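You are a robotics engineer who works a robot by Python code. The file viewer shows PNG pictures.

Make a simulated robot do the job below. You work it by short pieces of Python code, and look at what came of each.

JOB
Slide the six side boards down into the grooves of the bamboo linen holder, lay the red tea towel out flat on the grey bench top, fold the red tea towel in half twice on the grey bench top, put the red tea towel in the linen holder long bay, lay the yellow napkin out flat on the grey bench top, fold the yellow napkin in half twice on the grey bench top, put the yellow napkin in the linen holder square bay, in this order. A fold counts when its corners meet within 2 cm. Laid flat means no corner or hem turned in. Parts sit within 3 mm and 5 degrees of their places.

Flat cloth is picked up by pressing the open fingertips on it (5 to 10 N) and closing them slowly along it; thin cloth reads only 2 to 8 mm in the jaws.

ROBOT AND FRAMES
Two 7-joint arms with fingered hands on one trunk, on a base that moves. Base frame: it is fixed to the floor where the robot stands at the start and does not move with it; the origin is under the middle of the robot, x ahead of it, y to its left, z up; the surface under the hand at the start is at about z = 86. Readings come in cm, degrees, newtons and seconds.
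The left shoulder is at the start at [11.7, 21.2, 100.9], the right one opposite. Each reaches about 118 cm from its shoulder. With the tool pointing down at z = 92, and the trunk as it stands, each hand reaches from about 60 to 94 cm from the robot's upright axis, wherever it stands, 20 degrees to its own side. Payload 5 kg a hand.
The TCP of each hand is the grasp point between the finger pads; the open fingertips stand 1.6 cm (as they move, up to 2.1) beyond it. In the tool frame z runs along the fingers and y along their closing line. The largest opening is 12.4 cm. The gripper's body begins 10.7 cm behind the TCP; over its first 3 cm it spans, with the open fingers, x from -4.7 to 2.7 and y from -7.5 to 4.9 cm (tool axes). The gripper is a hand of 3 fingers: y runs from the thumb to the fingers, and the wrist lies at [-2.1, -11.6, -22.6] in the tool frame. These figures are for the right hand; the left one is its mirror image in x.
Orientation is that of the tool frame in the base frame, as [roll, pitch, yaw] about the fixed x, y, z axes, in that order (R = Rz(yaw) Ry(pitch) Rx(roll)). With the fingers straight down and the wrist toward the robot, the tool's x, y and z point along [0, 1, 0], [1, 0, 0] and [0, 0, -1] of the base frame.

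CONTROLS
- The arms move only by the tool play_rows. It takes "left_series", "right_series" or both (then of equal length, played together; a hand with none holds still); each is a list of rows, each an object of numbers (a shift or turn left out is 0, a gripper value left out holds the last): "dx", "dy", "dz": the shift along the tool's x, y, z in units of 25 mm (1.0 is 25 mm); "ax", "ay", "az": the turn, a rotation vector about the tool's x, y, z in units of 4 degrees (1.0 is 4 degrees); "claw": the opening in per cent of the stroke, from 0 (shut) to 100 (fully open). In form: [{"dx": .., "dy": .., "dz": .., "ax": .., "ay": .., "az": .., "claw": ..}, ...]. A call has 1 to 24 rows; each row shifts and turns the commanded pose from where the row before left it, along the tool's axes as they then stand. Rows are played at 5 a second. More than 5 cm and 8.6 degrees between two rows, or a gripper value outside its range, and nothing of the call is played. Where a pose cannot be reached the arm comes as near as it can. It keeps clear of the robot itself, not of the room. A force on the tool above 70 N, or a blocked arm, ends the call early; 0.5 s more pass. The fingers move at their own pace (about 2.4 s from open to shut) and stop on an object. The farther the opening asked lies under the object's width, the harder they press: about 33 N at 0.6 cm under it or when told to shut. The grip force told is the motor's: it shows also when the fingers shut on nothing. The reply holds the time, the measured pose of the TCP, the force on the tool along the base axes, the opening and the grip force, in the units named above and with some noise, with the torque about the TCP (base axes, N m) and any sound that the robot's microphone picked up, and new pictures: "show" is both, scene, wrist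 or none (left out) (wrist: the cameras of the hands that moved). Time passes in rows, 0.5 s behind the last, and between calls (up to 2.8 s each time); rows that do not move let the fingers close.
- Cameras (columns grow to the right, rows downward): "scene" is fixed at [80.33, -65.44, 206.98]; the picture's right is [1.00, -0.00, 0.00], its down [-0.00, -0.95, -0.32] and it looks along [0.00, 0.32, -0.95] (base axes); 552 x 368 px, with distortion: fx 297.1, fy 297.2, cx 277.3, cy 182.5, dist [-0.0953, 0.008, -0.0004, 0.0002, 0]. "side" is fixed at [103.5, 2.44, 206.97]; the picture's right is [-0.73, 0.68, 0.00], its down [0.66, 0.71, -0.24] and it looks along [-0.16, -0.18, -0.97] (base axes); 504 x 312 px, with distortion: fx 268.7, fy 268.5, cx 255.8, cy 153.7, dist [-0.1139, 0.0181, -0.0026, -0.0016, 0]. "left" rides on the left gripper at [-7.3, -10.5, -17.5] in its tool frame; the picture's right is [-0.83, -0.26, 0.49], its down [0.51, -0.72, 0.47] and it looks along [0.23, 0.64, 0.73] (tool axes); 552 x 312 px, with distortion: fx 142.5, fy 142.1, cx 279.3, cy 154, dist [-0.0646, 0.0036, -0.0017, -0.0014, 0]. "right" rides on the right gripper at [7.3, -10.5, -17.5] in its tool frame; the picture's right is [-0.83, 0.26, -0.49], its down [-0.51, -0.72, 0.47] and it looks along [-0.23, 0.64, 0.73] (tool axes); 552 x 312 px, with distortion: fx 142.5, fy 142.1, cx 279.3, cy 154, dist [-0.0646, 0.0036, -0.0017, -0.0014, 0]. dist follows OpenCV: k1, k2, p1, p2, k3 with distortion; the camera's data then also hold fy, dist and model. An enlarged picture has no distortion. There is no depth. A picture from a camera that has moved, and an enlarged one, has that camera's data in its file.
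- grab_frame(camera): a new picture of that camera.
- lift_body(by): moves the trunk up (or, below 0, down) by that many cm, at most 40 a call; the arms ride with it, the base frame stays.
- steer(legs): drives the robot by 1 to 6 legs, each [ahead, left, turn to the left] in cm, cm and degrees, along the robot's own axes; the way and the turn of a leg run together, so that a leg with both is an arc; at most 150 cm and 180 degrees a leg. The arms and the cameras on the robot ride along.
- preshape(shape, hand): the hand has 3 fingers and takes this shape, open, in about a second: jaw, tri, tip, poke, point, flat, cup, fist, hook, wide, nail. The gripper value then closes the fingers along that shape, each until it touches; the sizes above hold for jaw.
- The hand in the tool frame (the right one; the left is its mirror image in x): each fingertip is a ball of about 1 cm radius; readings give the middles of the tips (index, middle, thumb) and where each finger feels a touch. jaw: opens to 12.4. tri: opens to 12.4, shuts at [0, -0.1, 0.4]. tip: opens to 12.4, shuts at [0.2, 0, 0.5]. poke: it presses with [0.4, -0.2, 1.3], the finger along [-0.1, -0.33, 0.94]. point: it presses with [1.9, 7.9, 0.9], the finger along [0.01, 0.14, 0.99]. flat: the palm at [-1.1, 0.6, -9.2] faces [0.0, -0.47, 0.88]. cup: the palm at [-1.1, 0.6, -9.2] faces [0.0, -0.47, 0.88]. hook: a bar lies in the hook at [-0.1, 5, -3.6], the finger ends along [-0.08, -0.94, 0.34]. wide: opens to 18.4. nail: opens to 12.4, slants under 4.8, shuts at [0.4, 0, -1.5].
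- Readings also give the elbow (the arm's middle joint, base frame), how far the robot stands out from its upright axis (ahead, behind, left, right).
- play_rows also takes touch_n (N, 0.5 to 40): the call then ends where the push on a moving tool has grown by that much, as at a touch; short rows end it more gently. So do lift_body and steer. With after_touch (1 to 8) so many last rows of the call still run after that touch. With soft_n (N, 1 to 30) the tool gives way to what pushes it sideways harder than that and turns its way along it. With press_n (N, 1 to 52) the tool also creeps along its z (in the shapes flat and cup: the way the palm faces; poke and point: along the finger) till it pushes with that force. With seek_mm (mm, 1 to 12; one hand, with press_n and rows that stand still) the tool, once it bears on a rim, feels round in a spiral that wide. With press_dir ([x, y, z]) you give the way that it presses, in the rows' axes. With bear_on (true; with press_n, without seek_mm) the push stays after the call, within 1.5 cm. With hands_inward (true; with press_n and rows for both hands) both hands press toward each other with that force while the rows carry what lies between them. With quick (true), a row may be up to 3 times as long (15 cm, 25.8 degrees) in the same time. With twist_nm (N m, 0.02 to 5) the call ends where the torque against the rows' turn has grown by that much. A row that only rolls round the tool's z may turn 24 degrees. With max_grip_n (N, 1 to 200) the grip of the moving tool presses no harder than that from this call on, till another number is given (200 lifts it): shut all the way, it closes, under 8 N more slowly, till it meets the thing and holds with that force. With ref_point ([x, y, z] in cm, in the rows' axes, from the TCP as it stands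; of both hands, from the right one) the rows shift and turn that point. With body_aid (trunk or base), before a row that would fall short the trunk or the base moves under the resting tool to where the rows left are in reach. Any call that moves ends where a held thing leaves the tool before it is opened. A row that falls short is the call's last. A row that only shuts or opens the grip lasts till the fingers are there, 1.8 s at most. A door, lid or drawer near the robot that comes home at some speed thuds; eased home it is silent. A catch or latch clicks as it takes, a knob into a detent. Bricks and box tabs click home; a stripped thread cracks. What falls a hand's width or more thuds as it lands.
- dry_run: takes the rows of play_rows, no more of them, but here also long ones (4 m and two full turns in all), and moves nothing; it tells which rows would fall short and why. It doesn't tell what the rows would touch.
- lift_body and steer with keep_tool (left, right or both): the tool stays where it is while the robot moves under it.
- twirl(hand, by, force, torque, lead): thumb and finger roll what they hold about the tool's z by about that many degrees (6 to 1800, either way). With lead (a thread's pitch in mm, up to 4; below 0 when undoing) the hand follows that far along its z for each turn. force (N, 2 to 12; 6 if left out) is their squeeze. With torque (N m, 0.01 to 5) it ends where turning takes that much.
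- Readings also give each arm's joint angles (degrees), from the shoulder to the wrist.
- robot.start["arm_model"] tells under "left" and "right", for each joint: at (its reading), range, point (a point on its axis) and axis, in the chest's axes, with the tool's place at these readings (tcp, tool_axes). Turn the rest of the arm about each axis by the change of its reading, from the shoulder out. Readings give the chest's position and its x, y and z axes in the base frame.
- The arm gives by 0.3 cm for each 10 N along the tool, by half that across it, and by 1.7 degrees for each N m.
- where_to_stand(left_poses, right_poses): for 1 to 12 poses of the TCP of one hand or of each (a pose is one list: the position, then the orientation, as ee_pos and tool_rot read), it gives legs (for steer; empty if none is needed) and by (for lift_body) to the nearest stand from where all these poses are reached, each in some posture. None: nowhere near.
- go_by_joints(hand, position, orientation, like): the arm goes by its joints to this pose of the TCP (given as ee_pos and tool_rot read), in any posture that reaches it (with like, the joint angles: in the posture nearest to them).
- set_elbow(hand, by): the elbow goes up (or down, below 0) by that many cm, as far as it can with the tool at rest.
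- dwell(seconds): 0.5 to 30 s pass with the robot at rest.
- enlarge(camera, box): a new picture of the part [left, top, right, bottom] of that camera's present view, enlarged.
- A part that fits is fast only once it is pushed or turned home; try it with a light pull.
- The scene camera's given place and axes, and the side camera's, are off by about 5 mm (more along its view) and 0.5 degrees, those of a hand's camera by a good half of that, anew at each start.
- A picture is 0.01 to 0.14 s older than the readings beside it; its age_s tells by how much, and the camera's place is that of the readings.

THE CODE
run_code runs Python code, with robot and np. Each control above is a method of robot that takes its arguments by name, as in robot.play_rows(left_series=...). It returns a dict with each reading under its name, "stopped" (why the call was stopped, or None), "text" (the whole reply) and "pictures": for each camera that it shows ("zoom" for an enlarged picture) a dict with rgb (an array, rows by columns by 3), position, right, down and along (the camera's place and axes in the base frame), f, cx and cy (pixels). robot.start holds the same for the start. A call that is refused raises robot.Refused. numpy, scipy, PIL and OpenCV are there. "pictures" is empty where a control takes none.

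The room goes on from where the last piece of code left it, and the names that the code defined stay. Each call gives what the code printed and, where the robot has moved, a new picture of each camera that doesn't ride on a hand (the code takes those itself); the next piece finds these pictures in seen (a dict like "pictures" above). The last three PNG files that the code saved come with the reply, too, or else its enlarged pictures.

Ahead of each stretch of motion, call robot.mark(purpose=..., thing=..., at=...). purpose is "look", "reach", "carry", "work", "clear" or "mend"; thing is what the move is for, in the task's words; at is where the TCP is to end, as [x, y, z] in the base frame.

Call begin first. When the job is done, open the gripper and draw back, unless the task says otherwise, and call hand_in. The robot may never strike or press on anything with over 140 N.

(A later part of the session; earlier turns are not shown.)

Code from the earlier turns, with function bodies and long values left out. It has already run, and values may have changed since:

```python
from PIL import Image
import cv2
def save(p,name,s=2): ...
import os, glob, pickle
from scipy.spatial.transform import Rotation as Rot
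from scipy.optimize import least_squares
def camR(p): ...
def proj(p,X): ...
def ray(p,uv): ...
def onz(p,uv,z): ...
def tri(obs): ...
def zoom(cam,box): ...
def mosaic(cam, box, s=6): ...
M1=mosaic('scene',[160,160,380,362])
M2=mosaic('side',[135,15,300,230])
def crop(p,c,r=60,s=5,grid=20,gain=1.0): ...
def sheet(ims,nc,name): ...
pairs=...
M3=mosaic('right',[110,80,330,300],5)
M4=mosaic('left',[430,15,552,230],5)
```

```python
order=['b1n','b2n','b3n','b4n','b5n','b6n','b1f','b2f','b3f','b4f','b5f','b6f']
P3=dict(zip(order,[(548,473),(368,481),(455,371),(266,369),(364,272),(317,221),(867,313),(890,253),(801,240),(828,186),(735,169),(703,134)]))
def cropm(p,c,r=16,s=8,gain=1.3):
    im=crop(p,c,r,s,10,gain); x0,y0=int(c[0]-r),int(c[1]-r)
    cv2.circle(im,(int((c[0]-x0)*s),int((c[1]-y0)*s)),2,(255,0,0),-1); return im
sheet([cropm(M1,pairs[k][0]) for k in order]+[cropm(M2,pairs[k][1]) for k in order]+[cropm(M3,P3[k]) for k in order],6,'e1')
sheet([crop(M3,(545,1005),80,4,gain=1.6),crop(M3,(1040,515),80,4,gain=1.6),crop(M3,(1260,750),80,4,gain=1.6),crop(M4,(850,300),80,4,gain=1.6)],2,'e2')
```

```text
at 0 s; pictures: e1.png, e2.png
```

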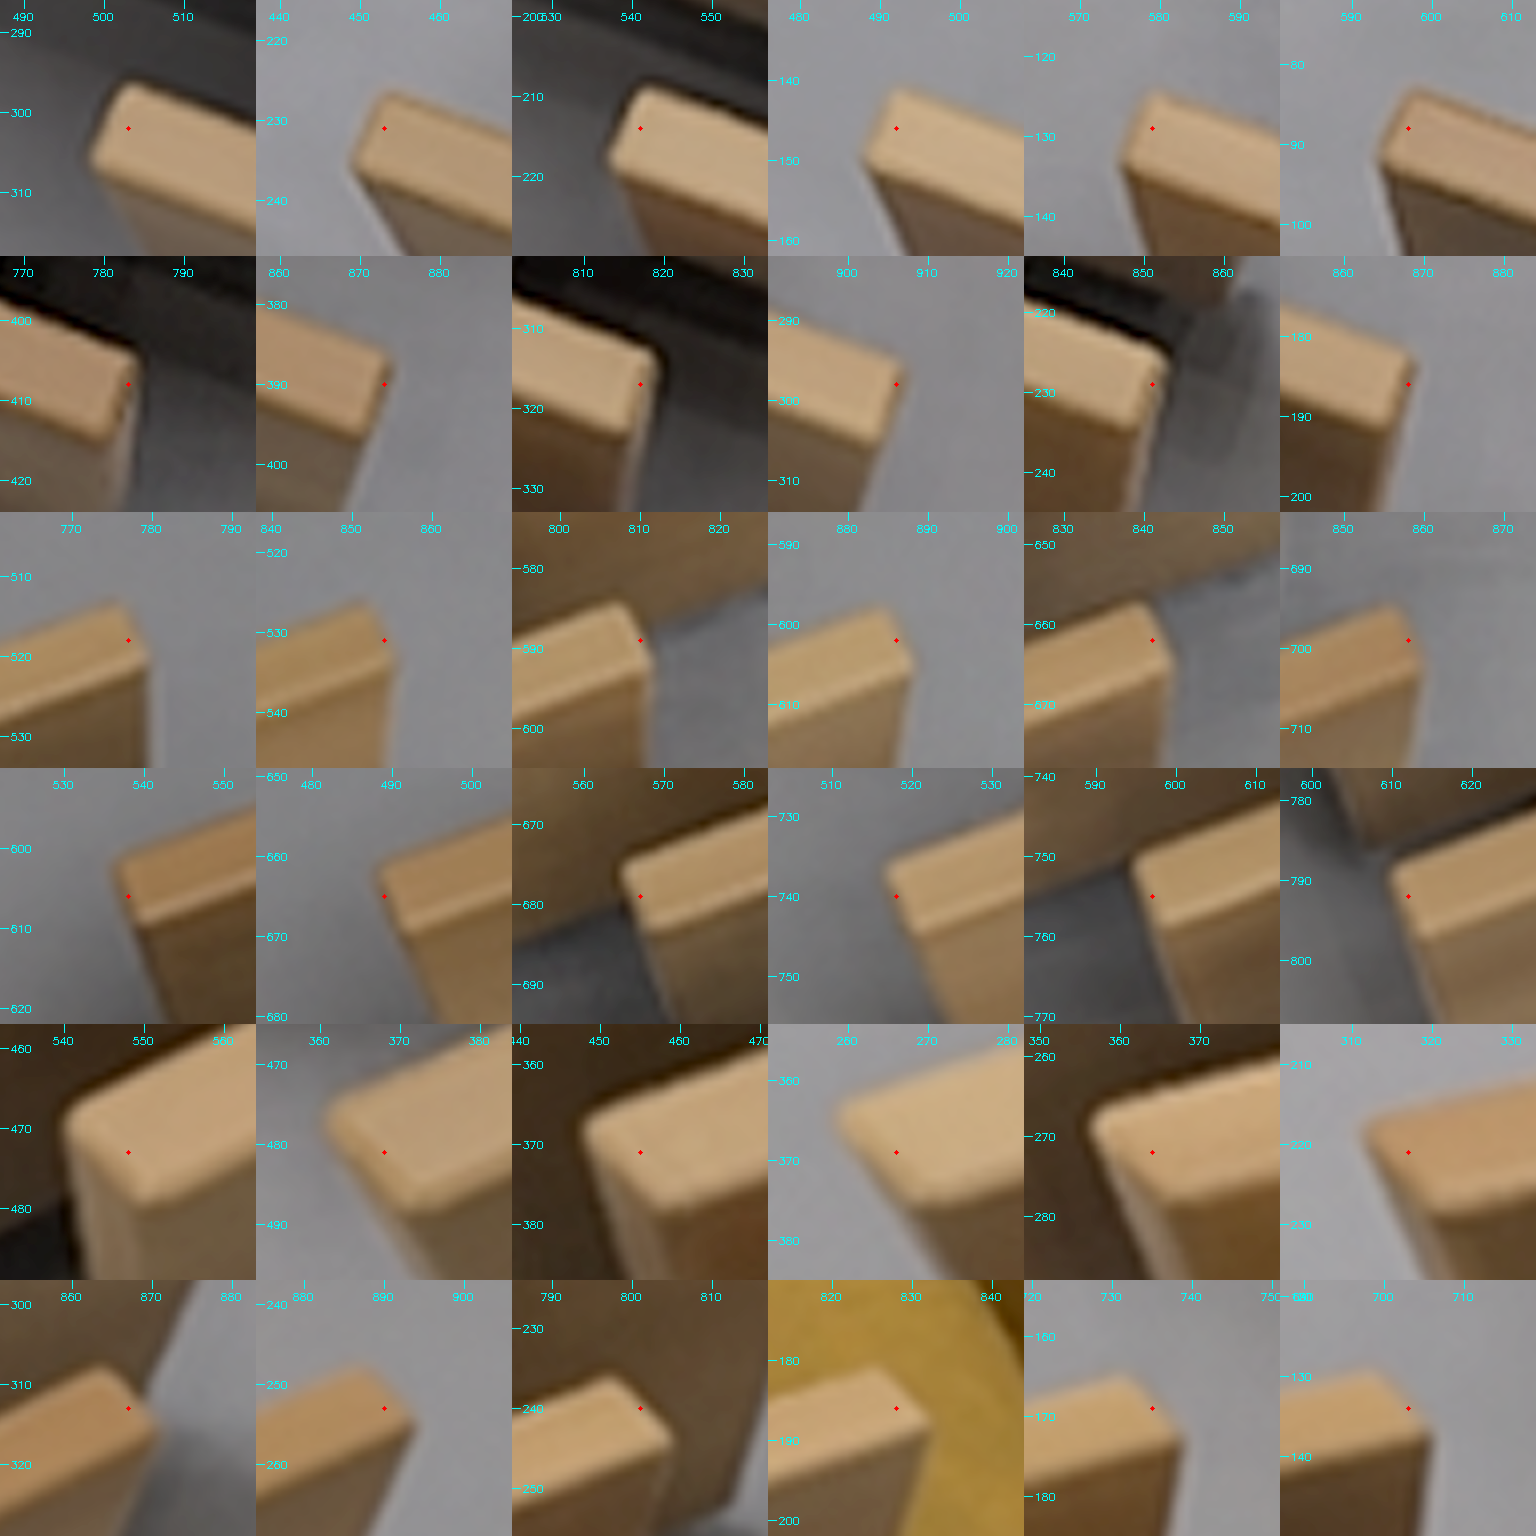

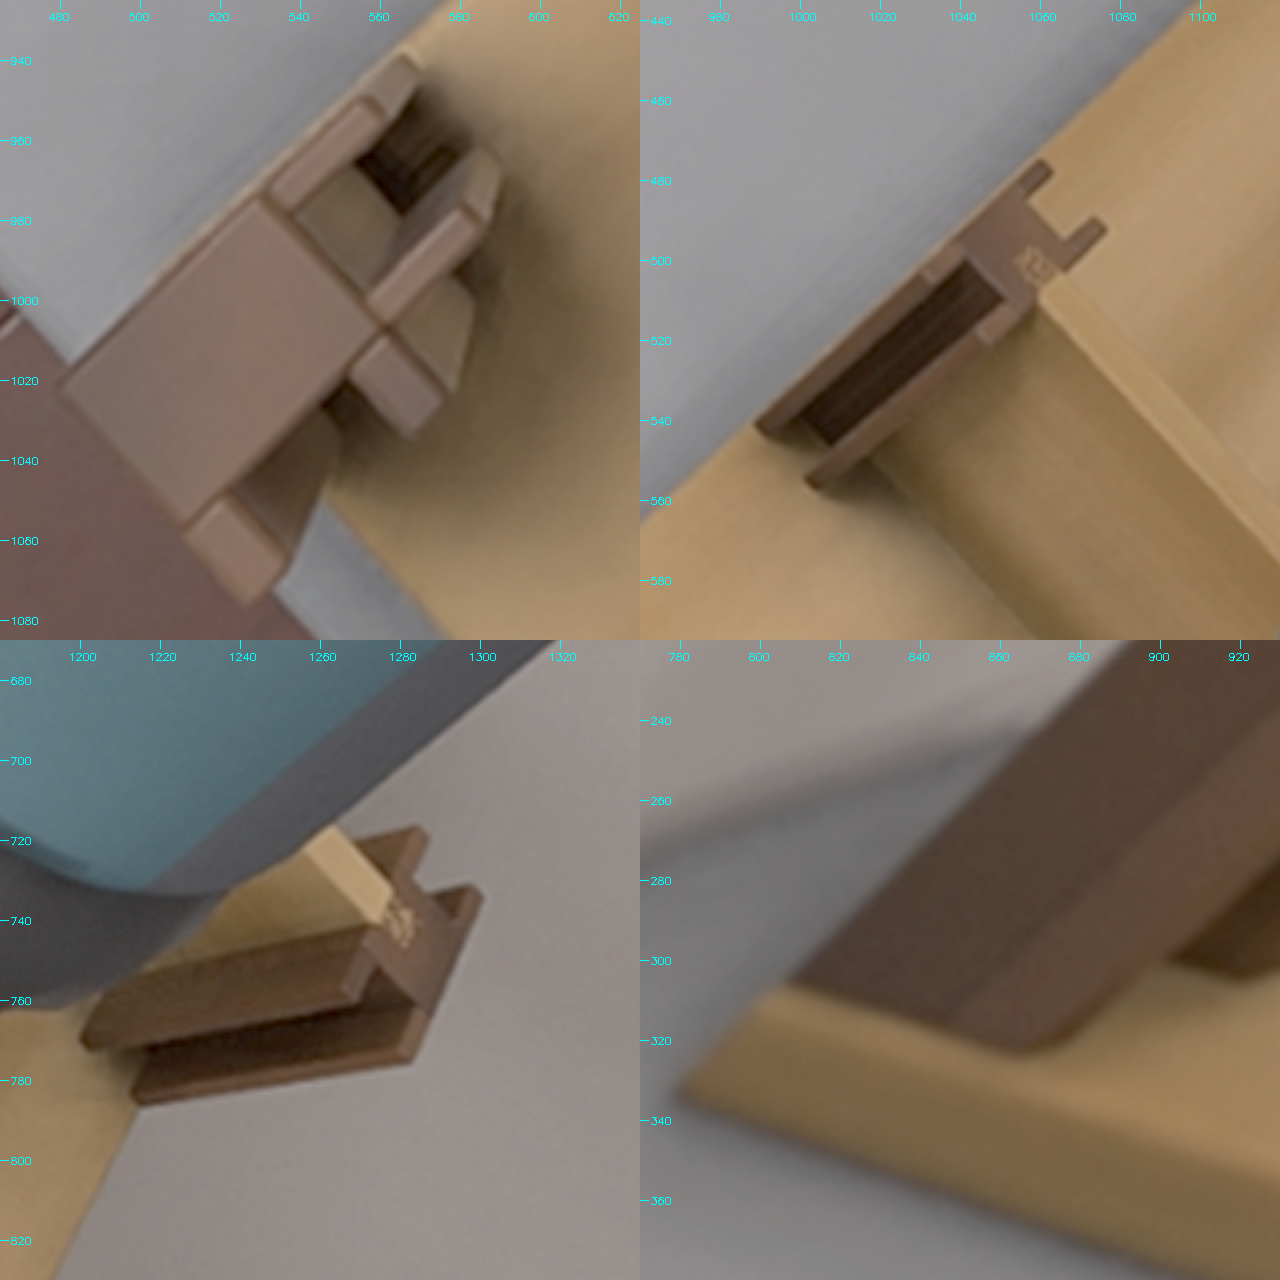

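```python
M3['cam']='right';M4['cam']='left'
OBS=[]  # (pic, key, uv, sigma)
def T(o,off,s,px): return (o[0]+(px[0]-off[0])/s,o[1]+(px[1]-off[1])/s)
C4=[(-1,1),(1,1),(1,-1),(-1,-1)]
def addsq(M,post,o,off,s,pts,sg=1.):
    for c,px in zip(C4,pts): OBS.append((M,('H',post,c[0],0,c[1],0,'t'),T(o,off,s,px),sg))
addsq(M1,'NL',(185,445),(0,0),5,[(160,111),(274,156),(217,275),(100,230)])
addsq(M1,'ML',(642,628),(500,0),5,[(706,131),(830,180),(782,308),(658,259)])
addsq(M1,'FL',(965,762),(1000,0),5,[(1277,143),(1409,194),(1366,325),(1233,274)])
addsq(M1,'NR',(38,772),(0,500),5,[(75,694),(198,743),(132,879),(8,829)])
addsq(M1,'MR',(505,980),(500,500),5,[(688,703),(820,757),(768,900),(635,846)])
addsq(M1,'FR',(850,1122),(1000,500),5,[(1240,757),(1381,813),(1334,970),(1193,913)])
addsq(M2,'NL',(775,255),(0,0),5,[(348,163),(255,195),(218,115),(311,84)])
addsq(M2,'ML',(412,385),(500,0),5,[(781,184),(686,219),(657,136),(752,100)])
addsq(M2,'FL',(155,478),(1000,0),5,[(1228,198),(1130,234),(1103,148),(1200,113)])
addsq(M2,'NR',(680,50),(0,500),5,[(309,618),(222,644),(190,570),(278,540)])
addsq(M2,'MR',(325,168),(500,500),5,[(768,646),(675,676),(648,600),(741,569)])
addsq(M2,'FR',(78,258),(1000,500),5,[(1206,642),(1112,673),(1085,594),(1182,563)])
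addsq(M3,'NL',(465,925),(0,0),4,[(55,386),(261,195),(386,324),(177,528)],1.5)
def addh(M,k,uv,sg=1.5): OBS.append((M,('H',)+k,uv,sg))
addh(M2,('NL',-1,0,1,0,'b'),T((775,255),(0,0),5,(331,408))); addh(M2,('NL',1,1,1,0,'b'),T((775,255),(0,0),5,(197,456)))
addh(M2,('ML',1,1,1,0,'b'),T((412,385),(500,0),5,(719,453))); addh(M2,('ML',-1,-1,1,0,'b'),T((412,385),(500,0),5,(908,381)))
addh(M2,('FL',1,0,1,0,'b'),T((155,478),(1000,0),5,(1283,428))); addh(M2,('FL',-1,-1,1,0,'b'),T((155,478),(1000,0),5,(1425,374)))
addh(M2,('FL',1,0,1,0,'0'),T((155,478),(1000,0),5,(1303,462))); addh(M2,('NL',-1,0,1,0,'0'),T((775,255),(0,0),5,(331,446)))
addh(M1,('NR',1,1,1,0,'b'),T((38,772),(0,500),5,(453,744))); addh(M1,('NR',1,0,1,1,'b'),T((38,772),(0,500),5,(424,649)))
addh(M1,('FR',1,0,1,1,'b'),T((850,1122),(1000,500),5,(1345,599))); addh(M1,('FR',-1,-1,1,0,'b'),T((850,1122),(1000,500),5,(1132,595)))
addh(M3,('NL',1,1,1,0,'t'),T((465,925),(0,0),4,(369,91)))
for k,px in [(('ML',1,1,1,0,'t'),(1041,157)),(('ML',1,1,-1,0,'t'),(1108,230)),(('ML',-1,-1,1,0,'b'),(752,423)),(('ML',-1,-1,-1,0,'b'),(814,492))]: addh(M3,k,T((960,435),(640,0),4,px))
for k,px in [(('MR',1,1,1,0,'t'),(417,825)),(('MR',1,1,-1,0,'t'),(485,897)),(('MR',-1,-1,-1,0,'t'),(413,1064)),(('MR',-1,-1,-1,0,'b'),(136,1108))]: addh(M3,k,T((1180,670),(0,640),4,px))
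addh(M4,('FL',1,0,1,0,'0'),T((770,220),(640,640),4,(673,1096)),3); addh(M4,('FL',1,0,1,0,'t'),(1005,107),3)
d1=[(-2.4,-1),(-2.2,0),(-1.9,-.7),(-2.1,-.4),(-2.3,0),(-1.75,-.6),(-.25,2.4),(-.4,1.5),(.75,1.3),(-.25,2.7),(.55,1.1),(-.4,1.4)]
d2=[(1.25,-1.2),(0,-1.5),(0,-1.2),(.55,-.55),(1.05,-.9),(.45,-.6),(-.9,-.2),(.1,1),(-1.1,.5),(-.1,.75),(-1.05,-.3),(-.75,1.05)]
d3=[(-3.5,1.6),(-2.9,1.6),(-2.9,2.25),(-2.9,1.2),(-3.4,1.4),(-1.5,2.4),(.6,-1.3),(.8,-2),(.6,-.1),(1.2,-1.9),(.6,-.3),(-.1,-1)]
for i,k in enumerate(order):
    OBS.append((M1,('P',k),np.add(pairs[k][0],d1[i]),1)); OBS.append((M2,('P',k),np.add(pairs[k][1],d2[i]),1)); OBS.append((M3,('P',k),np.add(P3[k],d3[i]),1.3))
for k,uv in dict(b6f=(183,783),b5f=(296,758),b4f=(327,655),b3f=(556,699),b2f=(579,589),b1f=(874,627),b6n=(605,1235),b5n=(802,1228)).items(): OBS.append((M4,('P',k),uv,2.5))
CAMS=['scene','side','right','left']
CAL={c:np.zeros(6) for c in CAMS}
def fix(p,cal=None,cam=None):
    if p.get('fixed'): return p
    cam=cam or p['cam']; c=(cal or CAL)[cam]
    R=camR(p); Rn=Rot.from_rotvec(np.radians(c[3:])).as_matrix()@R
    q=dict(p); q.update(position=p['position']+c[:3]@R,right=Rn[0],down=Rn[1],along=Rn[2],fixed=True,cam=cam); return q
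def hpt(H,k):
    x0,y0,th,L1,L2,W,h,d,zt,zb,z0=H
    post,sa,da,sb,db,lev=k
    a={'N':0,'M':L1,'F':L1+L2}[post[0]]+sa*h+da*d; b={'L':0,'R':-W}[post[1]]+sb*h+db*d
    c,s=np.cos(np.radians(th)),np.sin(np.radians(th))
    return np.array([x0+a*c-b*s,y0+a*s+b*c,{'t':zt,'b':zb,'0':z0}[lev]])
H=np.array([47,-50,-21,31.8,21.8,21.8,.9,.8,94,87,86.]); PTS={k:tri([(M1,pairs[k][0]),(M2,pairs[k][1])])[0] for k in order}
EXTRA=[]
def BA(verbose=True):
    global CAL,H,PTS
    keys=list(PTS)
    def unpack(x):
        return {c:x[6*i:6*i+6] for i,c in enumerate(CAMS)},x[24:35],{k:x[35+3*i:38+3*i] for i,k in enumerate(keys)}
    def res(x,split=False):
        cal,Hh,P=unpack(x); r=[]; cache={}
        for M,k,uv,sg in OBS:
            if id(M) not in cache: cache[id(M)]=fix(M,cal)
            X=hpt(Hh,k[1:]) if k[0]=='H' else P[k[1]]
            r+=list((proj(cache[id(M)],X)[0]-uv)/sg)
        n=len(r)
        for c in CAMS:
            f=1 if c in('scene','side') else .55
            r+=list(cal[c]/(f*np.array([.35,.35,.6,.35,.35,.35])))
        r.append((Hh[10]-86)/.5)
        zs=np.array([P[k][2] for k in order]); r+=list((zs-zs.mean())/.05)
        for e in EXTRA: r+=list(e(cal,Hh,P))
        return (np.array(r),n) if split else np.array(r)
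    x0=np.concatenate([CAL[c] for c in CAMS]+[H]+[PTS[k] for k in keys])
    s=least_squares(res,x0,loss='soft_l1',f_scale=1.5)
    CAL,H,PTS=unpack(s.x); r,n=res(s.x,True)
    sd=np.sqrt(np.diag(np.linalg.inv(s.jac.T@s.jac)))
    if verbose:
        print('rms',r[:n].std()); 
        for i,c in enumerate(CAMS): print(c,CAL[c],sd[6*i:6*i+6])
        print('H',H,'\n ',sd[24:35])
        for i,(M,k,uv,sg) in enumerate(OBS):
            if np.hypot(*r[2*i:2*i+2])>2: print(' out',M['cam'],k,r[2*i:2*i+2]*sg)
BA()
for i in range(1,7):
    n,f=PTS[f'b{i}n'],PTS[f'b{i}f']; print(i,(n+f)/2,np.linalg.norm(f-n).round(2),np.degrees(np.arctan2(*(f-n)[1::-1])).round(2))
```

```text
rms 0.34897573288736944
scene [ 0.07 -0.12 -0.29  0.13 -0.21  0.14] [0.25 0.25 0.33 0.13 0.12 0.13]
side [-0.12  0.04 -0.01 -0.22 -0.11 -0.2 ] [0.23 0.24 0.35 0.1  0.09 0.13]
right [-0.09  0.04  0.05  0.06 -0.02 -0.13] [0.16 0.17 0.2  0.13 0.12 0.12]
left [ 0.04 -0.03 -0.12  0.23  0.08  0.12] [0.17 0.16 0.22 0.16 0.15 0.14]
H [ 47.4  -50.39 -21.17  31.62  21.69  21.69   0.8    0.88  94.13  87.28  86.1 ] 
  [0.19 0.18 0.13 0.11 0.08 0.08 0.01 0.03 0.24 0.27 0.27]
1 [ 73.45 -42.18  93.74] 19.67 -21.34
2 [ 74.6  -39.21  93.74] 29.59 -21.24
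3 [ 75.76 -36.23  93.75] 19.68 -21.27
4 [ 76.91 -33.27  93.75] 29.59 -21.23
5 [ 78.08 -30.29  93.74] 19.66 -21.21
6 [ 79.24 -27.32  93.73] 19.66 -21.23
at 0 s; pictures: none, as the robot has not moved
```

```python
TH=np.radians(-21.2); U=np.array([np.cos(TH),np.sin(TH),0]); V=np.array([-np.sin(TH),np.cos(TH),0]); ZZ=np.array([0,0,1.])
RB=np.c_[U,V,ZZ]
def W_(p): return RB@np.array(p,float)
def B_(p): return np.array(p,float)@RB
def ortho(p,ur,vr,z=86.1,s=8,grid=10,gain=1.0):
    # picture: up = +u, left = +v (as the robot sees it)
    us=np.arange(ur[1],ur[0],-1/s); vs=np.arange(vr[1],vr[0],-1/s)
    VV,UU=np.meshgrid(vs,us); X=np.c_[UU.ravel(),VV.ravel(),np.full(UU.size,z)]@RB.T
    uv=proj(p,X).astype(np.float32).reshape(UU.shape+(2,))
    im=cv2.remap(p['rgb'],uv[...,0],uv[...,1],cv2.INTER_CUBIC)
    if gain!=1: im=(255*(im/255.)**(1/gain)).astype(np.uint8)
    if grid:
        ov=im.copy()
        for g in range(int(np.ceil(ur[0]/grid))*grid,int(ur[1])+1,grid):
            y=int(round((ur[1]-g)*s)); cv2.line(ov,(0,y),(im.shape[1],y),(0,255,255),1); cv2.putText(im,str(g),(2,y-2),0,.45,(0,255,255),1); cv2.putText(ov,str(g),(2,y-2),0,.45,(0,255,255),1)
        for g in range(int(np.ceil(vr[0]/grid))*grid,int(vr[1])+1,grid):
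            x=int(round((vr[1]-g)*s)); cv2.line(ov,(x,0),(x,im.shape[0]),(0,255,255),1); cv2.putText(im,str(g),(x+2,12),0,.45,(0,255,255),1); cv2.putText(ov,str(g),(x+2,12),0,.45,(0,255,255),1)
        im=cv2.addWeighted(im,.75,ov,.25,0)
    return im
S0=dict(robot.start['pictures']['scene'],cam='scene'); D0=dict(robot.start['pictures']['side'],cam='side')
Image.fromarray(ortho(fix(S0),(-30,130),(-90,120),s=6)).save('o1.png')
Image.fromarray(ortho(fix(D0),(-30,130),(-90,120),s=6)).save('o2.png')
for k in ['NL','ML','FL','NR','MR','FR']: print(k,B_(hpt(H,(k,0,0,0,0,'t'))))
for i in range(1,7): print(i,B_((PTS[f'b{i}n']+PTS[f'b{i}f'])/2))
for uv in [(365,345),(345,398)]: print('foot',B_(onz(fix(S0),np.array(uv)/2,3)))
print('cab floor',B_(onz(fix(S0),(237,139),0)))
```

```text
NL [ 62.41 -29.84  94.13]
ML [ 94.03 -29.82  94.13]
FL [115.72 -29.81  94.13]
NR [ 62.42 -51.53  94.13]
MR [ 94.04 -51.51  94.13]
FR [115.73 -51.5   94.13]
1 [ 83.73 -12.76  93.74]
2 [83.73 -9.58 93.74]
3 [83.73 -6.39 93.75]
4 [83.74 -3.2  93.75]
5 [83.75 -0.01 93.74]
6 [83.75  3.18 93.73]
foot [ 6.82 13.86  3.  ]
foot [ 9.18 -6.99  3.  ]
cab floor [32.73 54.71  0.  ]
at 0 s; pictures: o1.png, o2.png
```

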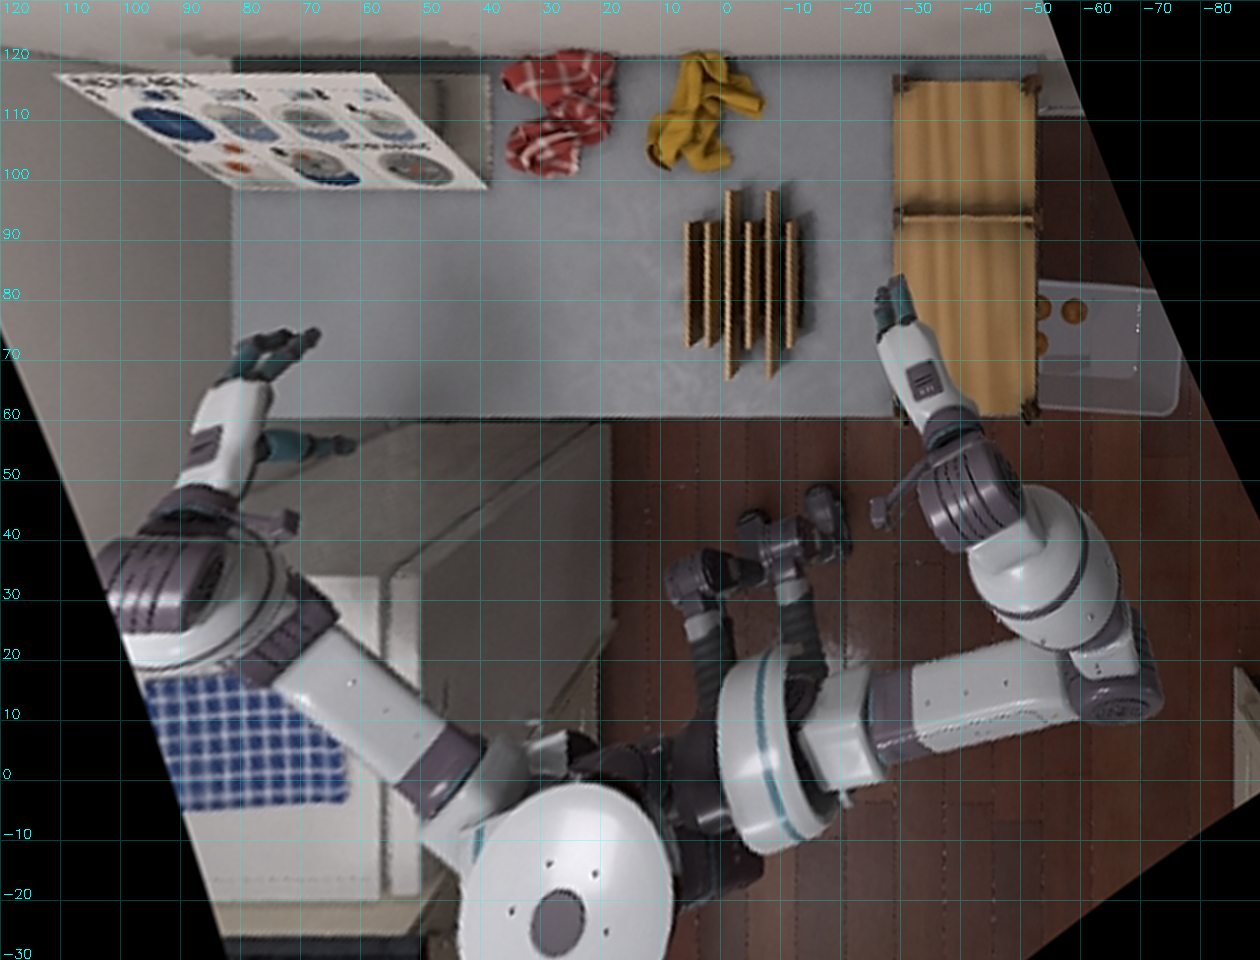

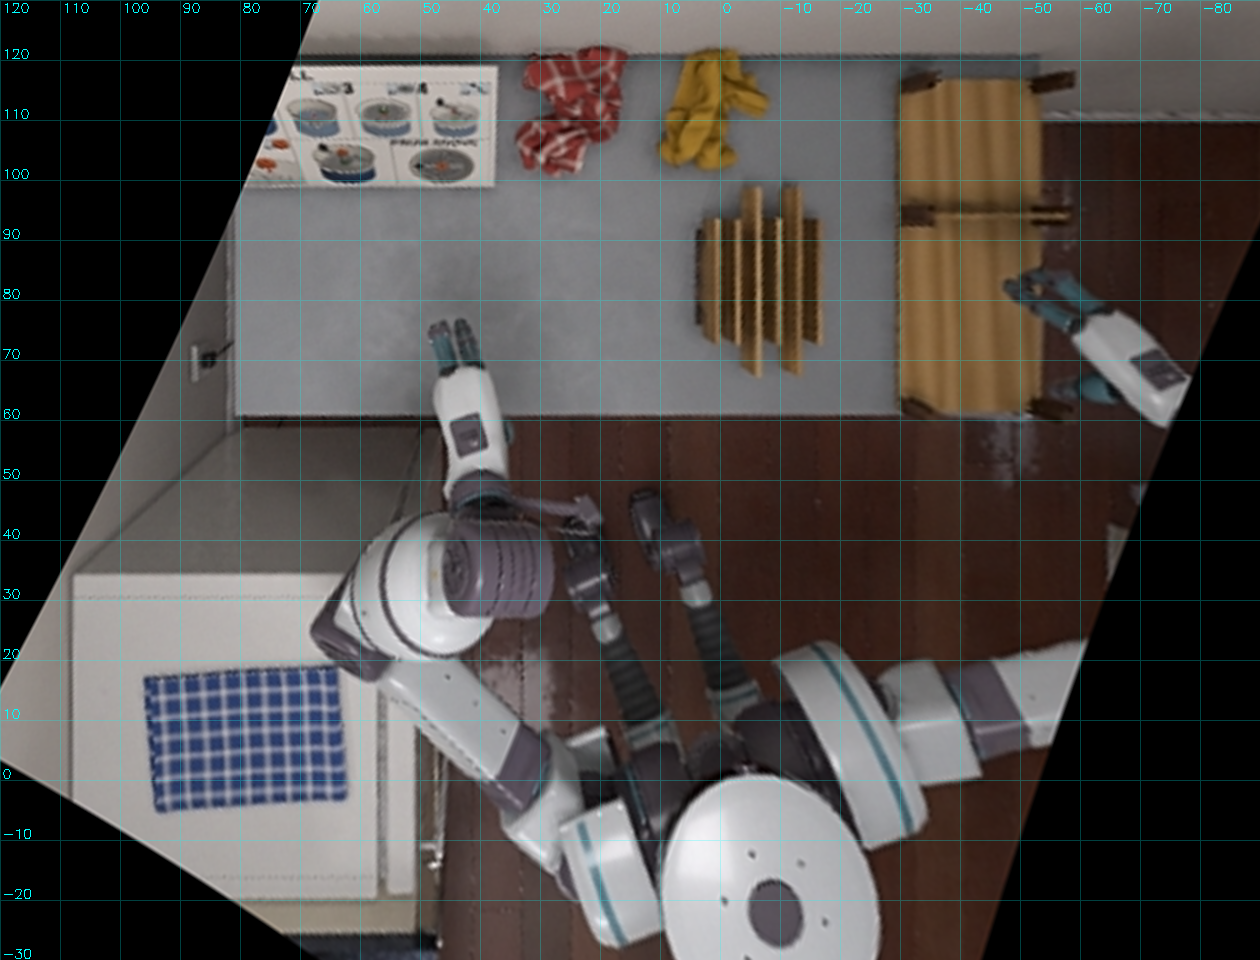

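```python
AM=robot.start['arm_model']
def fk(side,q,full=False):
    m=AM[side]; R=np.eye(3); t=np.zeros(3); pts=[]; axs=[]
    for i in range(7):
        a=np.array(m['axis'][i]); a=a/np.linalg.norm(a); p=np.array(m['point'][i])
        pts.append(R@p+t); axs.append(R@a)
        Ri=Rot.from_rotvec(a*np.radians(q[i]-m['at'][i])).as_matrix()
        t=t+R@(p-Ri@p); R=R@Ri
    P=R@np.array(m['tcp'])+t; Rt=R@np.array(m['tool_axes']).T
    return (P,Rt,np.array(pts),np.array(axs)) if full else (P,Rt)
def chest(st): return np.array(st['chest position']),np.array(st['chest axes']).T
def ik(side,P,R,q0,ch,it=60,mid=0.0,margin=2):
    c,Rc=ch; P=(np.array(P)-c)@Rc; R=Rc.T@R
    rg=np.array(AM[side]['range']); lo,hi=rg[:,0]+margin,rg[:,1]-margin; q=np.clip(np.array(q0,float),lo,hi)
    for i in range(it):
        p,Rt,pts,axs=fk(side,q,True)
        e=np.r_[P-p,30*Rot.from_matrix(R@Rt.T).as_rotvec()]
        if np.linalg.norm(e)<.02 and (mid==0 or i>12): break
        J=np.vstack([np.cross(axs,p-pts).T,30*axs.T])
        w=np.ones(7)
        for k in range(3):
            Jw=J*w; Ji=Jw.T@np.linalg.inv(Jw@Jw.T+1.0*np.eye(6)); dq=Ji@e
            if mid:
                z=(q-rg.mean(1))/((rg[:,1]-rg[:,0])/2); g=-mid*z**5
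                dq=dq+(np.diag(w)-Ji@Jw)@g
            dq=np.degrees(dq)*w; 
            bad=((q<=lo+1e-6)&(dq<0))|((q>=hi-1e-6)&(dq>0))
            if not bad.any(): break
            w[bad]=0
        dq*=min(1,15/max(1e-9,abs(dq).max())); q=np.clip(q+dq,lo,hi)
    p,Rt=fk(side,q); e=np.r_[P-p,30*Rot.from_matrix(R@Rt.T).as_rotvec()]
    return q,float(np.linalg.norm(e))
def RT(psi,tilt=0,roll=0):
    # tool pointing down; psi = direction of tool y (thumb->fingers) from bench +u, deg; tilt>0: fingers point toward tool +y (wrist lower); in base frame
    R0=np.array([[0,1,0],[1,0,0],[0,0,-1.]]).T
    return RB@Rot.from_euler('z',psi,degrees=True).as_matrix()@R0@Rot.from_euler('x',-tilt,degrees=True).as_matrix()@Rot.from_euler('y',roll,degrees=True).as_matrix()
def rpy(R): return [float(a) for a in Rot.from_matrix(R).as_euler('xyz',degrees=True)]
def pose(pb,R): return [float(a) for a in W_(pb)]+rpy(R)
ST=robot.start
print(rpy(RT(0)),rpy(RT(90)), RT(0,20)[:,2]@RB)
print(fk('right',ST['right_joint angles'])[0]@chest(ST)[1].T+chest(ST)[0])
poses=[pose((83.7,-12.8,93),RT(90)),pose((83.7,3.2,93),RT(90)),pose((83.7,3.2,103),RT(90)),
 pose((78.2,-29.8,93),RT(90)),pose((78.2,-51.5,93),RT(90)),pose((104.9,-29.8,93),RT(90)),pose((104.9,-51.5,93),RT(90)),pose((104.9,-51.5,103),RT(90)),
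 pose((115.7,-40.7,93),RT(0)),pose((115.7,-40.7,103),RT(0)),pose((62.4,-40.7,93),RT(0)),pose((62.4,-40.7,103),RT(0))]
r=robot.where_to_stand(right_poses=poses); print(r['text'])
r=robot.where_to_stand(right_poses=poses[:10]); print(r['text'])
r=robot.where_to_stand(right_poses=poses[:5]); print(r['text'])
```

```text
[180.0, 0.0, 68.8] [180.0, 0.0, 158.79999999999998] [ 0.34  0.   -0.94]
[ 62.04 -58.15 113.81]
legs: [[30.0, -15.0, 0.0]]
by: -10.0
legs: [[22.5, -22.5, 0.0]]
by: 0.0
legs: [[0.0, -7.5, 0.0]]
by: 0.0
at 0 s; pictures: scene, side
```

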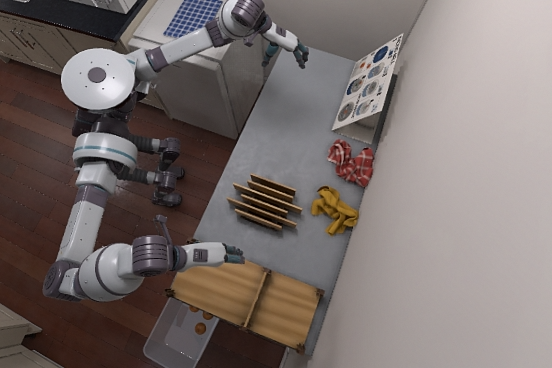

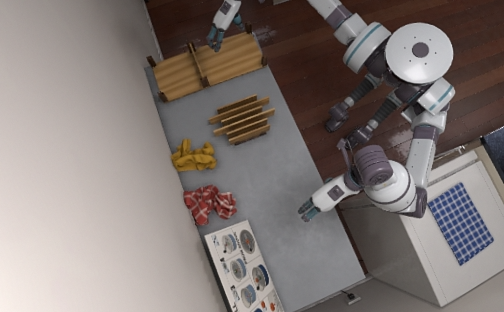

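```python
import time
def chest_at(u,v,hd,dz=0,pitch=40,fx=9.93):
    # hd: heading relative to bench +u
    Rz=RB@Rot.from_euler('z',hd,degrees=True).as_matrix()
    return W_((u,v,0))+Rz@np.array([fx,0.1,102.13+dz]),Rz@Rot.from_euler('y',pitch,degrees=True).as_matrix()
def marg(side,q):
    rg=np.array(AM[side]['range']); return np.minimum(q-rg[:,0],rg[:,1]-q)
def elb(side,q,ch): return B_(ch[1]@fk(side,q,True)[2][3]+ch[0])
tests=[((83.7,-12.8,93),90),((83.7,3.2,93),90),((83.7,3.2,103),90),((78.2,-29.8,103),90),((78.2,-51.5,103),90),((78.2,-51.5,93),90),((104.9,-29.8,103),90),((104.9,-51.5,103),90),((115.7,-40.7,103),0),((115.7,-40.7,93),0),((62.4,-40.7,103),0),((62.4,-40.7,93),0)]
t0=time.time()
q0=np.array(ST['right_joint angles'])
for dz in (0,):
  for (u,v,hd) in [(20,-15,0),(25,-15,0),(30,-15,0),(25,-30,0),(25,-30,20),(30,-30,20),(25,-15,20),(25,0,0),(25,0,-20),(30,-5,-10),(33,-3,20)]:
    ch=chest_at(u,v,hd,dz); out=[]
    for p,psi in tests:
        q,e=ik('right',W_(p),RT(psi),q0,ch,mid=.1,it=40)
        out.append('%3d/%3d'%(marg('right',q).min(),elb('right',q,ch)[2]) if e<.3 else ' X%5.1f'%e)
    print((u,v,hd,dz),' '.join(out))
print(time.time()-t0)
```

```text
(20, -15, 0, 0)   5/121  X 14.6  X 15.6  18/123  19/116  23/113   3/118  11/118   3/124   4/121  X  3.8  X  9.0
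(25, -15, 0, 0)   6/123  X 12.5  X 14.4  18/123  20/113  25/110   7/120  17/118   5/127   6/124  X  6.2  X 12.1
(30, -15, 0, 0)   7/125  X 11.1  X 13.4  15/123  22/109  19/ 97  11/121  17/119   8/128   9/125  X  8.2  X 14.8
(25, -30, 0, 0)  X 11.2  X 30.6  X 32.9  10/127  17/120  17/118  X  5.5  11/119  X  0.9   2/116  X  5.8  X 11.6
(25, -30, 20, 0)  12/125  X  4.7  X  6.3  13/121  14/ 93  11/ 83  22/120  24/116  17/127  19/124  X  9.3  X 16.4
(30, -30, 20, 0)  11/127  X  5.1  X  6.4   7/121  10/ 90   5/ 81  24/121  27/114  19/127  22/124  X 10.7  X 18.8
(25, -15, 20, 0)  14/120  11/125  11/127  14/103   2/ 91   5/ 85  24/117  22/113  29/122  33/118  X  7.2  X 13.4
(25, 0, 0, 0)  22/121   5/123   5/126  18/116  14/108  14/ 98  15/119  15/117  13/124  15/122  X  0.8  X  5.4
(25, 0, -20, 0)  X  2.6  X 21.3  X 22.1  13/123  13/120  16/117  X 14.3  X  8.1  X 10.4  X  6.6   3/117  X  3.1
(30, -5, -10, 0)   8/123  X 11.6  X 12.9  13/122  16/116  21/113   5/120  11/118   4/126   5/123  X  4.2  X  9.5
(33, -3, 20, 0)   3/ 96   5/124  11/125   4/ 87   2/ 98   3/ 91  27/109   2/101  30/105  26/ 93  X  2.1  X  7.2
4.085846424102783
at 0 s; pictures: none, as the robot has not moved
```

```python
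from scipy.interpolate import PchipInterpolator, CubicHermiteSpline
ST=dict(robot.start); CLAW={'left':100.,'right':100.}
def upd(r):
    global ST
    for k,v in r.items():
        if k not in('pictures',): ST[k]=v
    return r
def cur(side): return B_(ST[side+'_ee_pos']),Rot.from_euler('xyz',ST[side+'_tool_rot'],degrees=True).as_matrix()
def angs(R):
    Rb=RB.T@R; x,y,z=Rb.T
    e=Rot.from_matrix(Rb@np.array([[0,1,0],[1,0,0],[0,0,-1.]])).as_euler('ZYX',degrees=True)
    return np.array([e[0],-e[1],e[2]])
def show(r=None,sides=('right',)):
    if r is not None and r.get('stopped'): print('STOPPED:',r['stopped'])
    if r is not None:
        for l in r['text'].split('\n'):
            if not any(l.startswith(k) for k in ('left_','right_','time_s','trunk travel','robot x','stands out','chest ')): print('  |',l)
    for s in sides:
        p,R=cur(s); print(s,'t',ST['time_s'],'p',p,'psi/tilt/roll',angs(R),'F',B_(ST[s+'_force']),'T',B_(ST[s+'_torque']),'w',ST[s+'_grip_width'],'gf',ST[s+'_finger_force'])
        print('   tips',ST[s+'_fingertips'],'q',ST[s+'_joint angles'],'elbow',B_(ST[s+'_elbow']))
def interp(side,keys,ns,start=None):
    p0,R0=start or cur(side); P=[p0]; Rs=[R0]; C=[CLAW[side]]
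    for k in keys:
        P.append(np.array(k[0],float) if k[0] is not None else P[-1]); Rs.append(k[1] if k[1] is not None else Rs[-1]); C.append(k[2] if len(k)>2 and k[2] is not None else C[-1])
    t=np.r_[0,np.cumsum(ns)]; Rm=Rs[len(Rs)//2]
    Y=np.c_[np.array(P),np.array([Rot.from_matrix(Rm.T@R).as_rotvec() for R in Rs])]
    if len(t)>2: d=PchipInterpolator(t,Y).derivative()(t)
    else: d=np.zeros_like(Y)
    d[0]=.35*(Y[1]-Y[0])/ns[0]; d[-1]=.2*(Y[-1]-Y[-2])/ns[-1]
    tt=np.arange(0,t[-1]+1); y=CubicHermiteSpline(t,Y,d)(tt); c=np.interp(tt,t,C)
    return y[:,:3],[Rm@Rot.from_rotvec(a).as_matrix() for a in y[:,3:]],c
def torows(P,Rs,c):
    rows=[]
    for i in range(1,len(P)):
        d=Rs[i-1].T@W_(P[i]-P[i-1])/2.5; a=np.degrees(Rot.from_matrix(Rs[i-1].T@Rs[i]).as_rotvec())/4
        row=dict(dx=d[0],dy=d[1],dz=d[2],ax=a[0],ay=a[1],az=a[2]); row={k:round(float(v),5) for k,v in row.items()}
        if abs(c[i]-c[i-1])>1e-6: row['claw']=float(np.clip(c[i],0,100))
        rows.append(row)
    return rows
def plan(K,ns=None,v=3.6,w=6.5):
    # K: {side:[(p,R,claw),...]}
    n=len(next(iter(K.values())))
    if ns is None:
        ns=np.ones(n)
        for s,keys in K.items():
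            p,R=cur(s)
            for i,k in enumerate(keys):
                p2=np.array(k[0],float) if k[0] is not None else p; R2=k[1] if k[1] is not None else R
                d=np.linalg.norm(p2-p); a=np.degrees(Rot.from_matrix(R.T@R2).magnitude())
                ns[i]=max(ns[i],np.ceil(max(d/v,a/w,np.sqrt(d)*.9))); p,R=p2,R2
    ns=np.array(ns,int)
    for it in range(60):
        tr={s:interp(s,keys,ns) for s,keys in K.items()}; rows={s:torows(*tr[s]) for s in K}
        m=np.max([[max(np.linalg.norm([r['dx'],r['dy'],r['dz']])/1.96,np.linalg.norm([r['ax'],r['ay'],r['az']])/2.11) for r in rows[s]] for s in K],axis=0)
        if m.max()<=1: break
        ns[np.searchsorted(np.cumsum(ns),m.argmax()+1)]+=1
    return tr,rows,ns
def simq(side,tr,verbose=True):
    q=np.array(ST[side+'_joint angles'],float); ch=chest(ST); out=[]
    for p,R in zip(tr[0],tr[1]):
        q,e=ik(side,W_(p),R,q,ch,mid=.05,it=20); out.append((e,marg(side,q).min(),*elb(side,q,ch)))
    out=np.array(out)
    if verbose: print(side,'sim: max err %.2f min margin %.0f'%(out[:,0].max(),out[:,1].min()),'elbow zmin %.0f'%out[:,4].min(),'end q',q.round(0),'elbow',out[-1,2:])
    return out
def dry(K,ns=None,**kw):
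    tr,rows,ns=plan(K,ns,**kw); print('ns',ns)
    for s in K: simq(s,tr[s])
    n=sum(ns)
    if n>24:
        idx=np.unique(np.linspace(0,n,25).round().astype(int)); rows={s:torows(tr[s][0][idx],[tr[s][1][i] for i in idx],tr[s][2][idx]) for s in K}
    print(robot.dry_run(**{s+'_series':rows[s] for s in K})['text'])
def go(K,ns=None,v=3.6,w=6.5,hold=0,quiet=False,**kw):
    tr,rows,ns=plan(K,ns,v,w)
    for s in K: rows[s]+= [{'dx':0.} for i in range(hold)]
    n=sum(ns)+hold; nc=int(np.ceil(n/24)); cuts=np.linspace(0,n,nc+1).round().astype(int)
    for a,b in zip(cuts[:-1],cuts[1:]):
        r=upd(robot.play_rows(**{s+'_series':rows[s][a:b] for s in K},**kw))
        for s in K: CLAW[s]=float(tr[s][2][min(b,len(tr[s][2])-1)])
        if r['stopped']: break
    if not quiet: show(r,tuple(K))
    return r
def mark(purpose,thing,p): robot.mark(purpose=purpose,thing=thing,at=[float(a) for a in W_(p)])
show(None,('left','right'))
dry({'right':[((83.7,-13.2,101),RT(90),18)]})
dry({'right':[((83.7,-13.2,101),RT(90),18),((83.7,-13.2,93),None),((83.7,-13.2,103),None),((62.4,-40.7,102),RT(0)),((62.4,-40.7,93),None)]})
```

```text
left t 0.0 p [ 73.58  40.73 117.43] psi/tilt/roll [21.1 -0.   0. ] F [-0.47 -0.18  0.8 ] T [-0.01 -0.    0.02] w 12.37 gf 0.1
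   tips [[-0.95, 7.04, 0.37], [1.64, 7.25, 0.44], [-0.03, -7.24, 0.26]] q [134.5, 24.2, -43.7, 86.3, 55.0, -115.2, 41.7] elbow [ 38.33  56.25 106.83]
right t 0.0 p [ 79.01 -31.86 113.79] psi/tilt/roll [21.2  0.  -0. ] F [-0.4   0.49 -0.1 ] T [-0.03 -0.01 -0.01] w 12.35 gf 0.0
   tips [[0.91, 7.1, 0.46], [-1.6, 7.17, 0.42], [-0.05, -7.23, 0.16]] q [46.3, 102.2, 27.5, 98.5, 99.8, -84.8, 14.0] elbow [ 37.03 -58.26 112.9 ]
ns [12]
right sim: max err 0.00 min margin 28 elbow zmin 113 end q [ -4. 114.  56.  87. 136. -76. -53.] elbow [ 49.68 -48.98 115.22]
every row is in reach
right fingertips at the last pose, as now bent (base frame): [[74.9, -35.6, 100.6], [77.3, -36.4, 100.5], [70.6, -49.3, 100.8]]
ns [12  3  3 16  3]
right sim: max err 0.00 min margin 9 elbow zmin 90 end q [-14.  63.  90. 131.  78. -94.  30.] elbow [ 20.35 -62.06  89.77]
every row is in reach
right fingertips at the last pose, as now bent (base frame): [[50.3, -62.2, 92.7], [49.5, -64.5, 92.6], [36.7, -57.8, 92.9]]
at 0 s; pictures: scene, side
```

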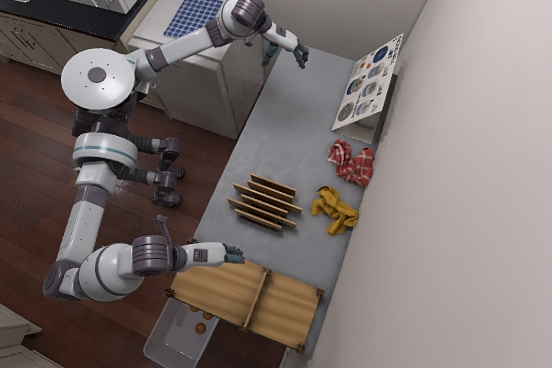

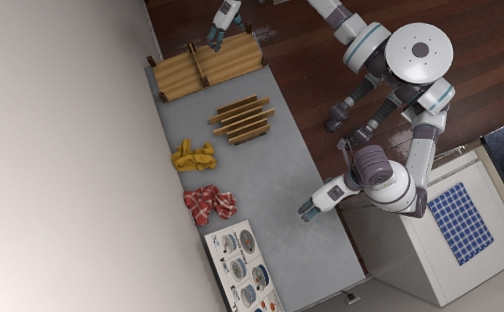

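```python
mark('reach','side board',(83.7,-13.1,97.5))
r=go({'right':[((83.7,-13.1,97.5),RT(90),15)]},ns=[14],hold=2)
def shot(cam,ctr_b,rad=14,s=6):
    # enlarged mosaic around a bench-frame point
    g=robot.grab_frame(camera=cam)['pictures'][cam]
    X=np.array([W_(np.add(ctr_b,d)) for d in [(a*np.ravel([rad])[0],b*np.ravel([rad])[-1],0) for a in(-1,1) for b in(-1,1)]])
    uv=proj(g,X); Hh,Ww=g['rgb'].shape[:2]
    box=[max(0,uv[:,0].min()),max(0,uv[:,1].min()),min(Ww,uv[:,0].max()),min(Hh,uv[:,1].max())]
    tw,th=Ww/s,Hh/s
    if box[2]-box[0]<tw: box[0]=np.clip((box[0]+box[2]-tw)/2,0,Ww-tw); box[2]=box[0]+tw
    if box[3]-box[1]<th: box[1]=np.clip((box[1]+box[3]-th)/2,0,Hh-th); box[3]=box[1]+th
    return mosaic(cam,box,s)
A1=shot('scene',(83.7,-14,98),16); A2=shot('side',(83.7,-14,98),16); A3=mosaic('right',[90,40,400,300],4)
save(A1,'a1',1);save(A2,'a2',1);save(A3,'a3',1)
```

```text
| right joints allow a turn about the tool's z of: [220.0, -120.0]
right t 3.7 p [ 83.67 -13.18  97.58] psi/tilt/roll [89.8  0.2  0.1] F [-0.57  0.1  -0.5 ] T [ 0.03 -0.01  0.  ] w 1.75 gf 0.1
   tips [[0.87, 1.13, 0.37], [-1.52, 1.65, 0.34], [0.18, -1.06, 0.11]] q [3.7, 116.0, 40.4, 89.5, 141.6, -69.5, -57.9] elbow [ 48.34 -48.6  117.78]
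at 4 s; pictures: scene, side, a1.png, a2.png, a3.png
```

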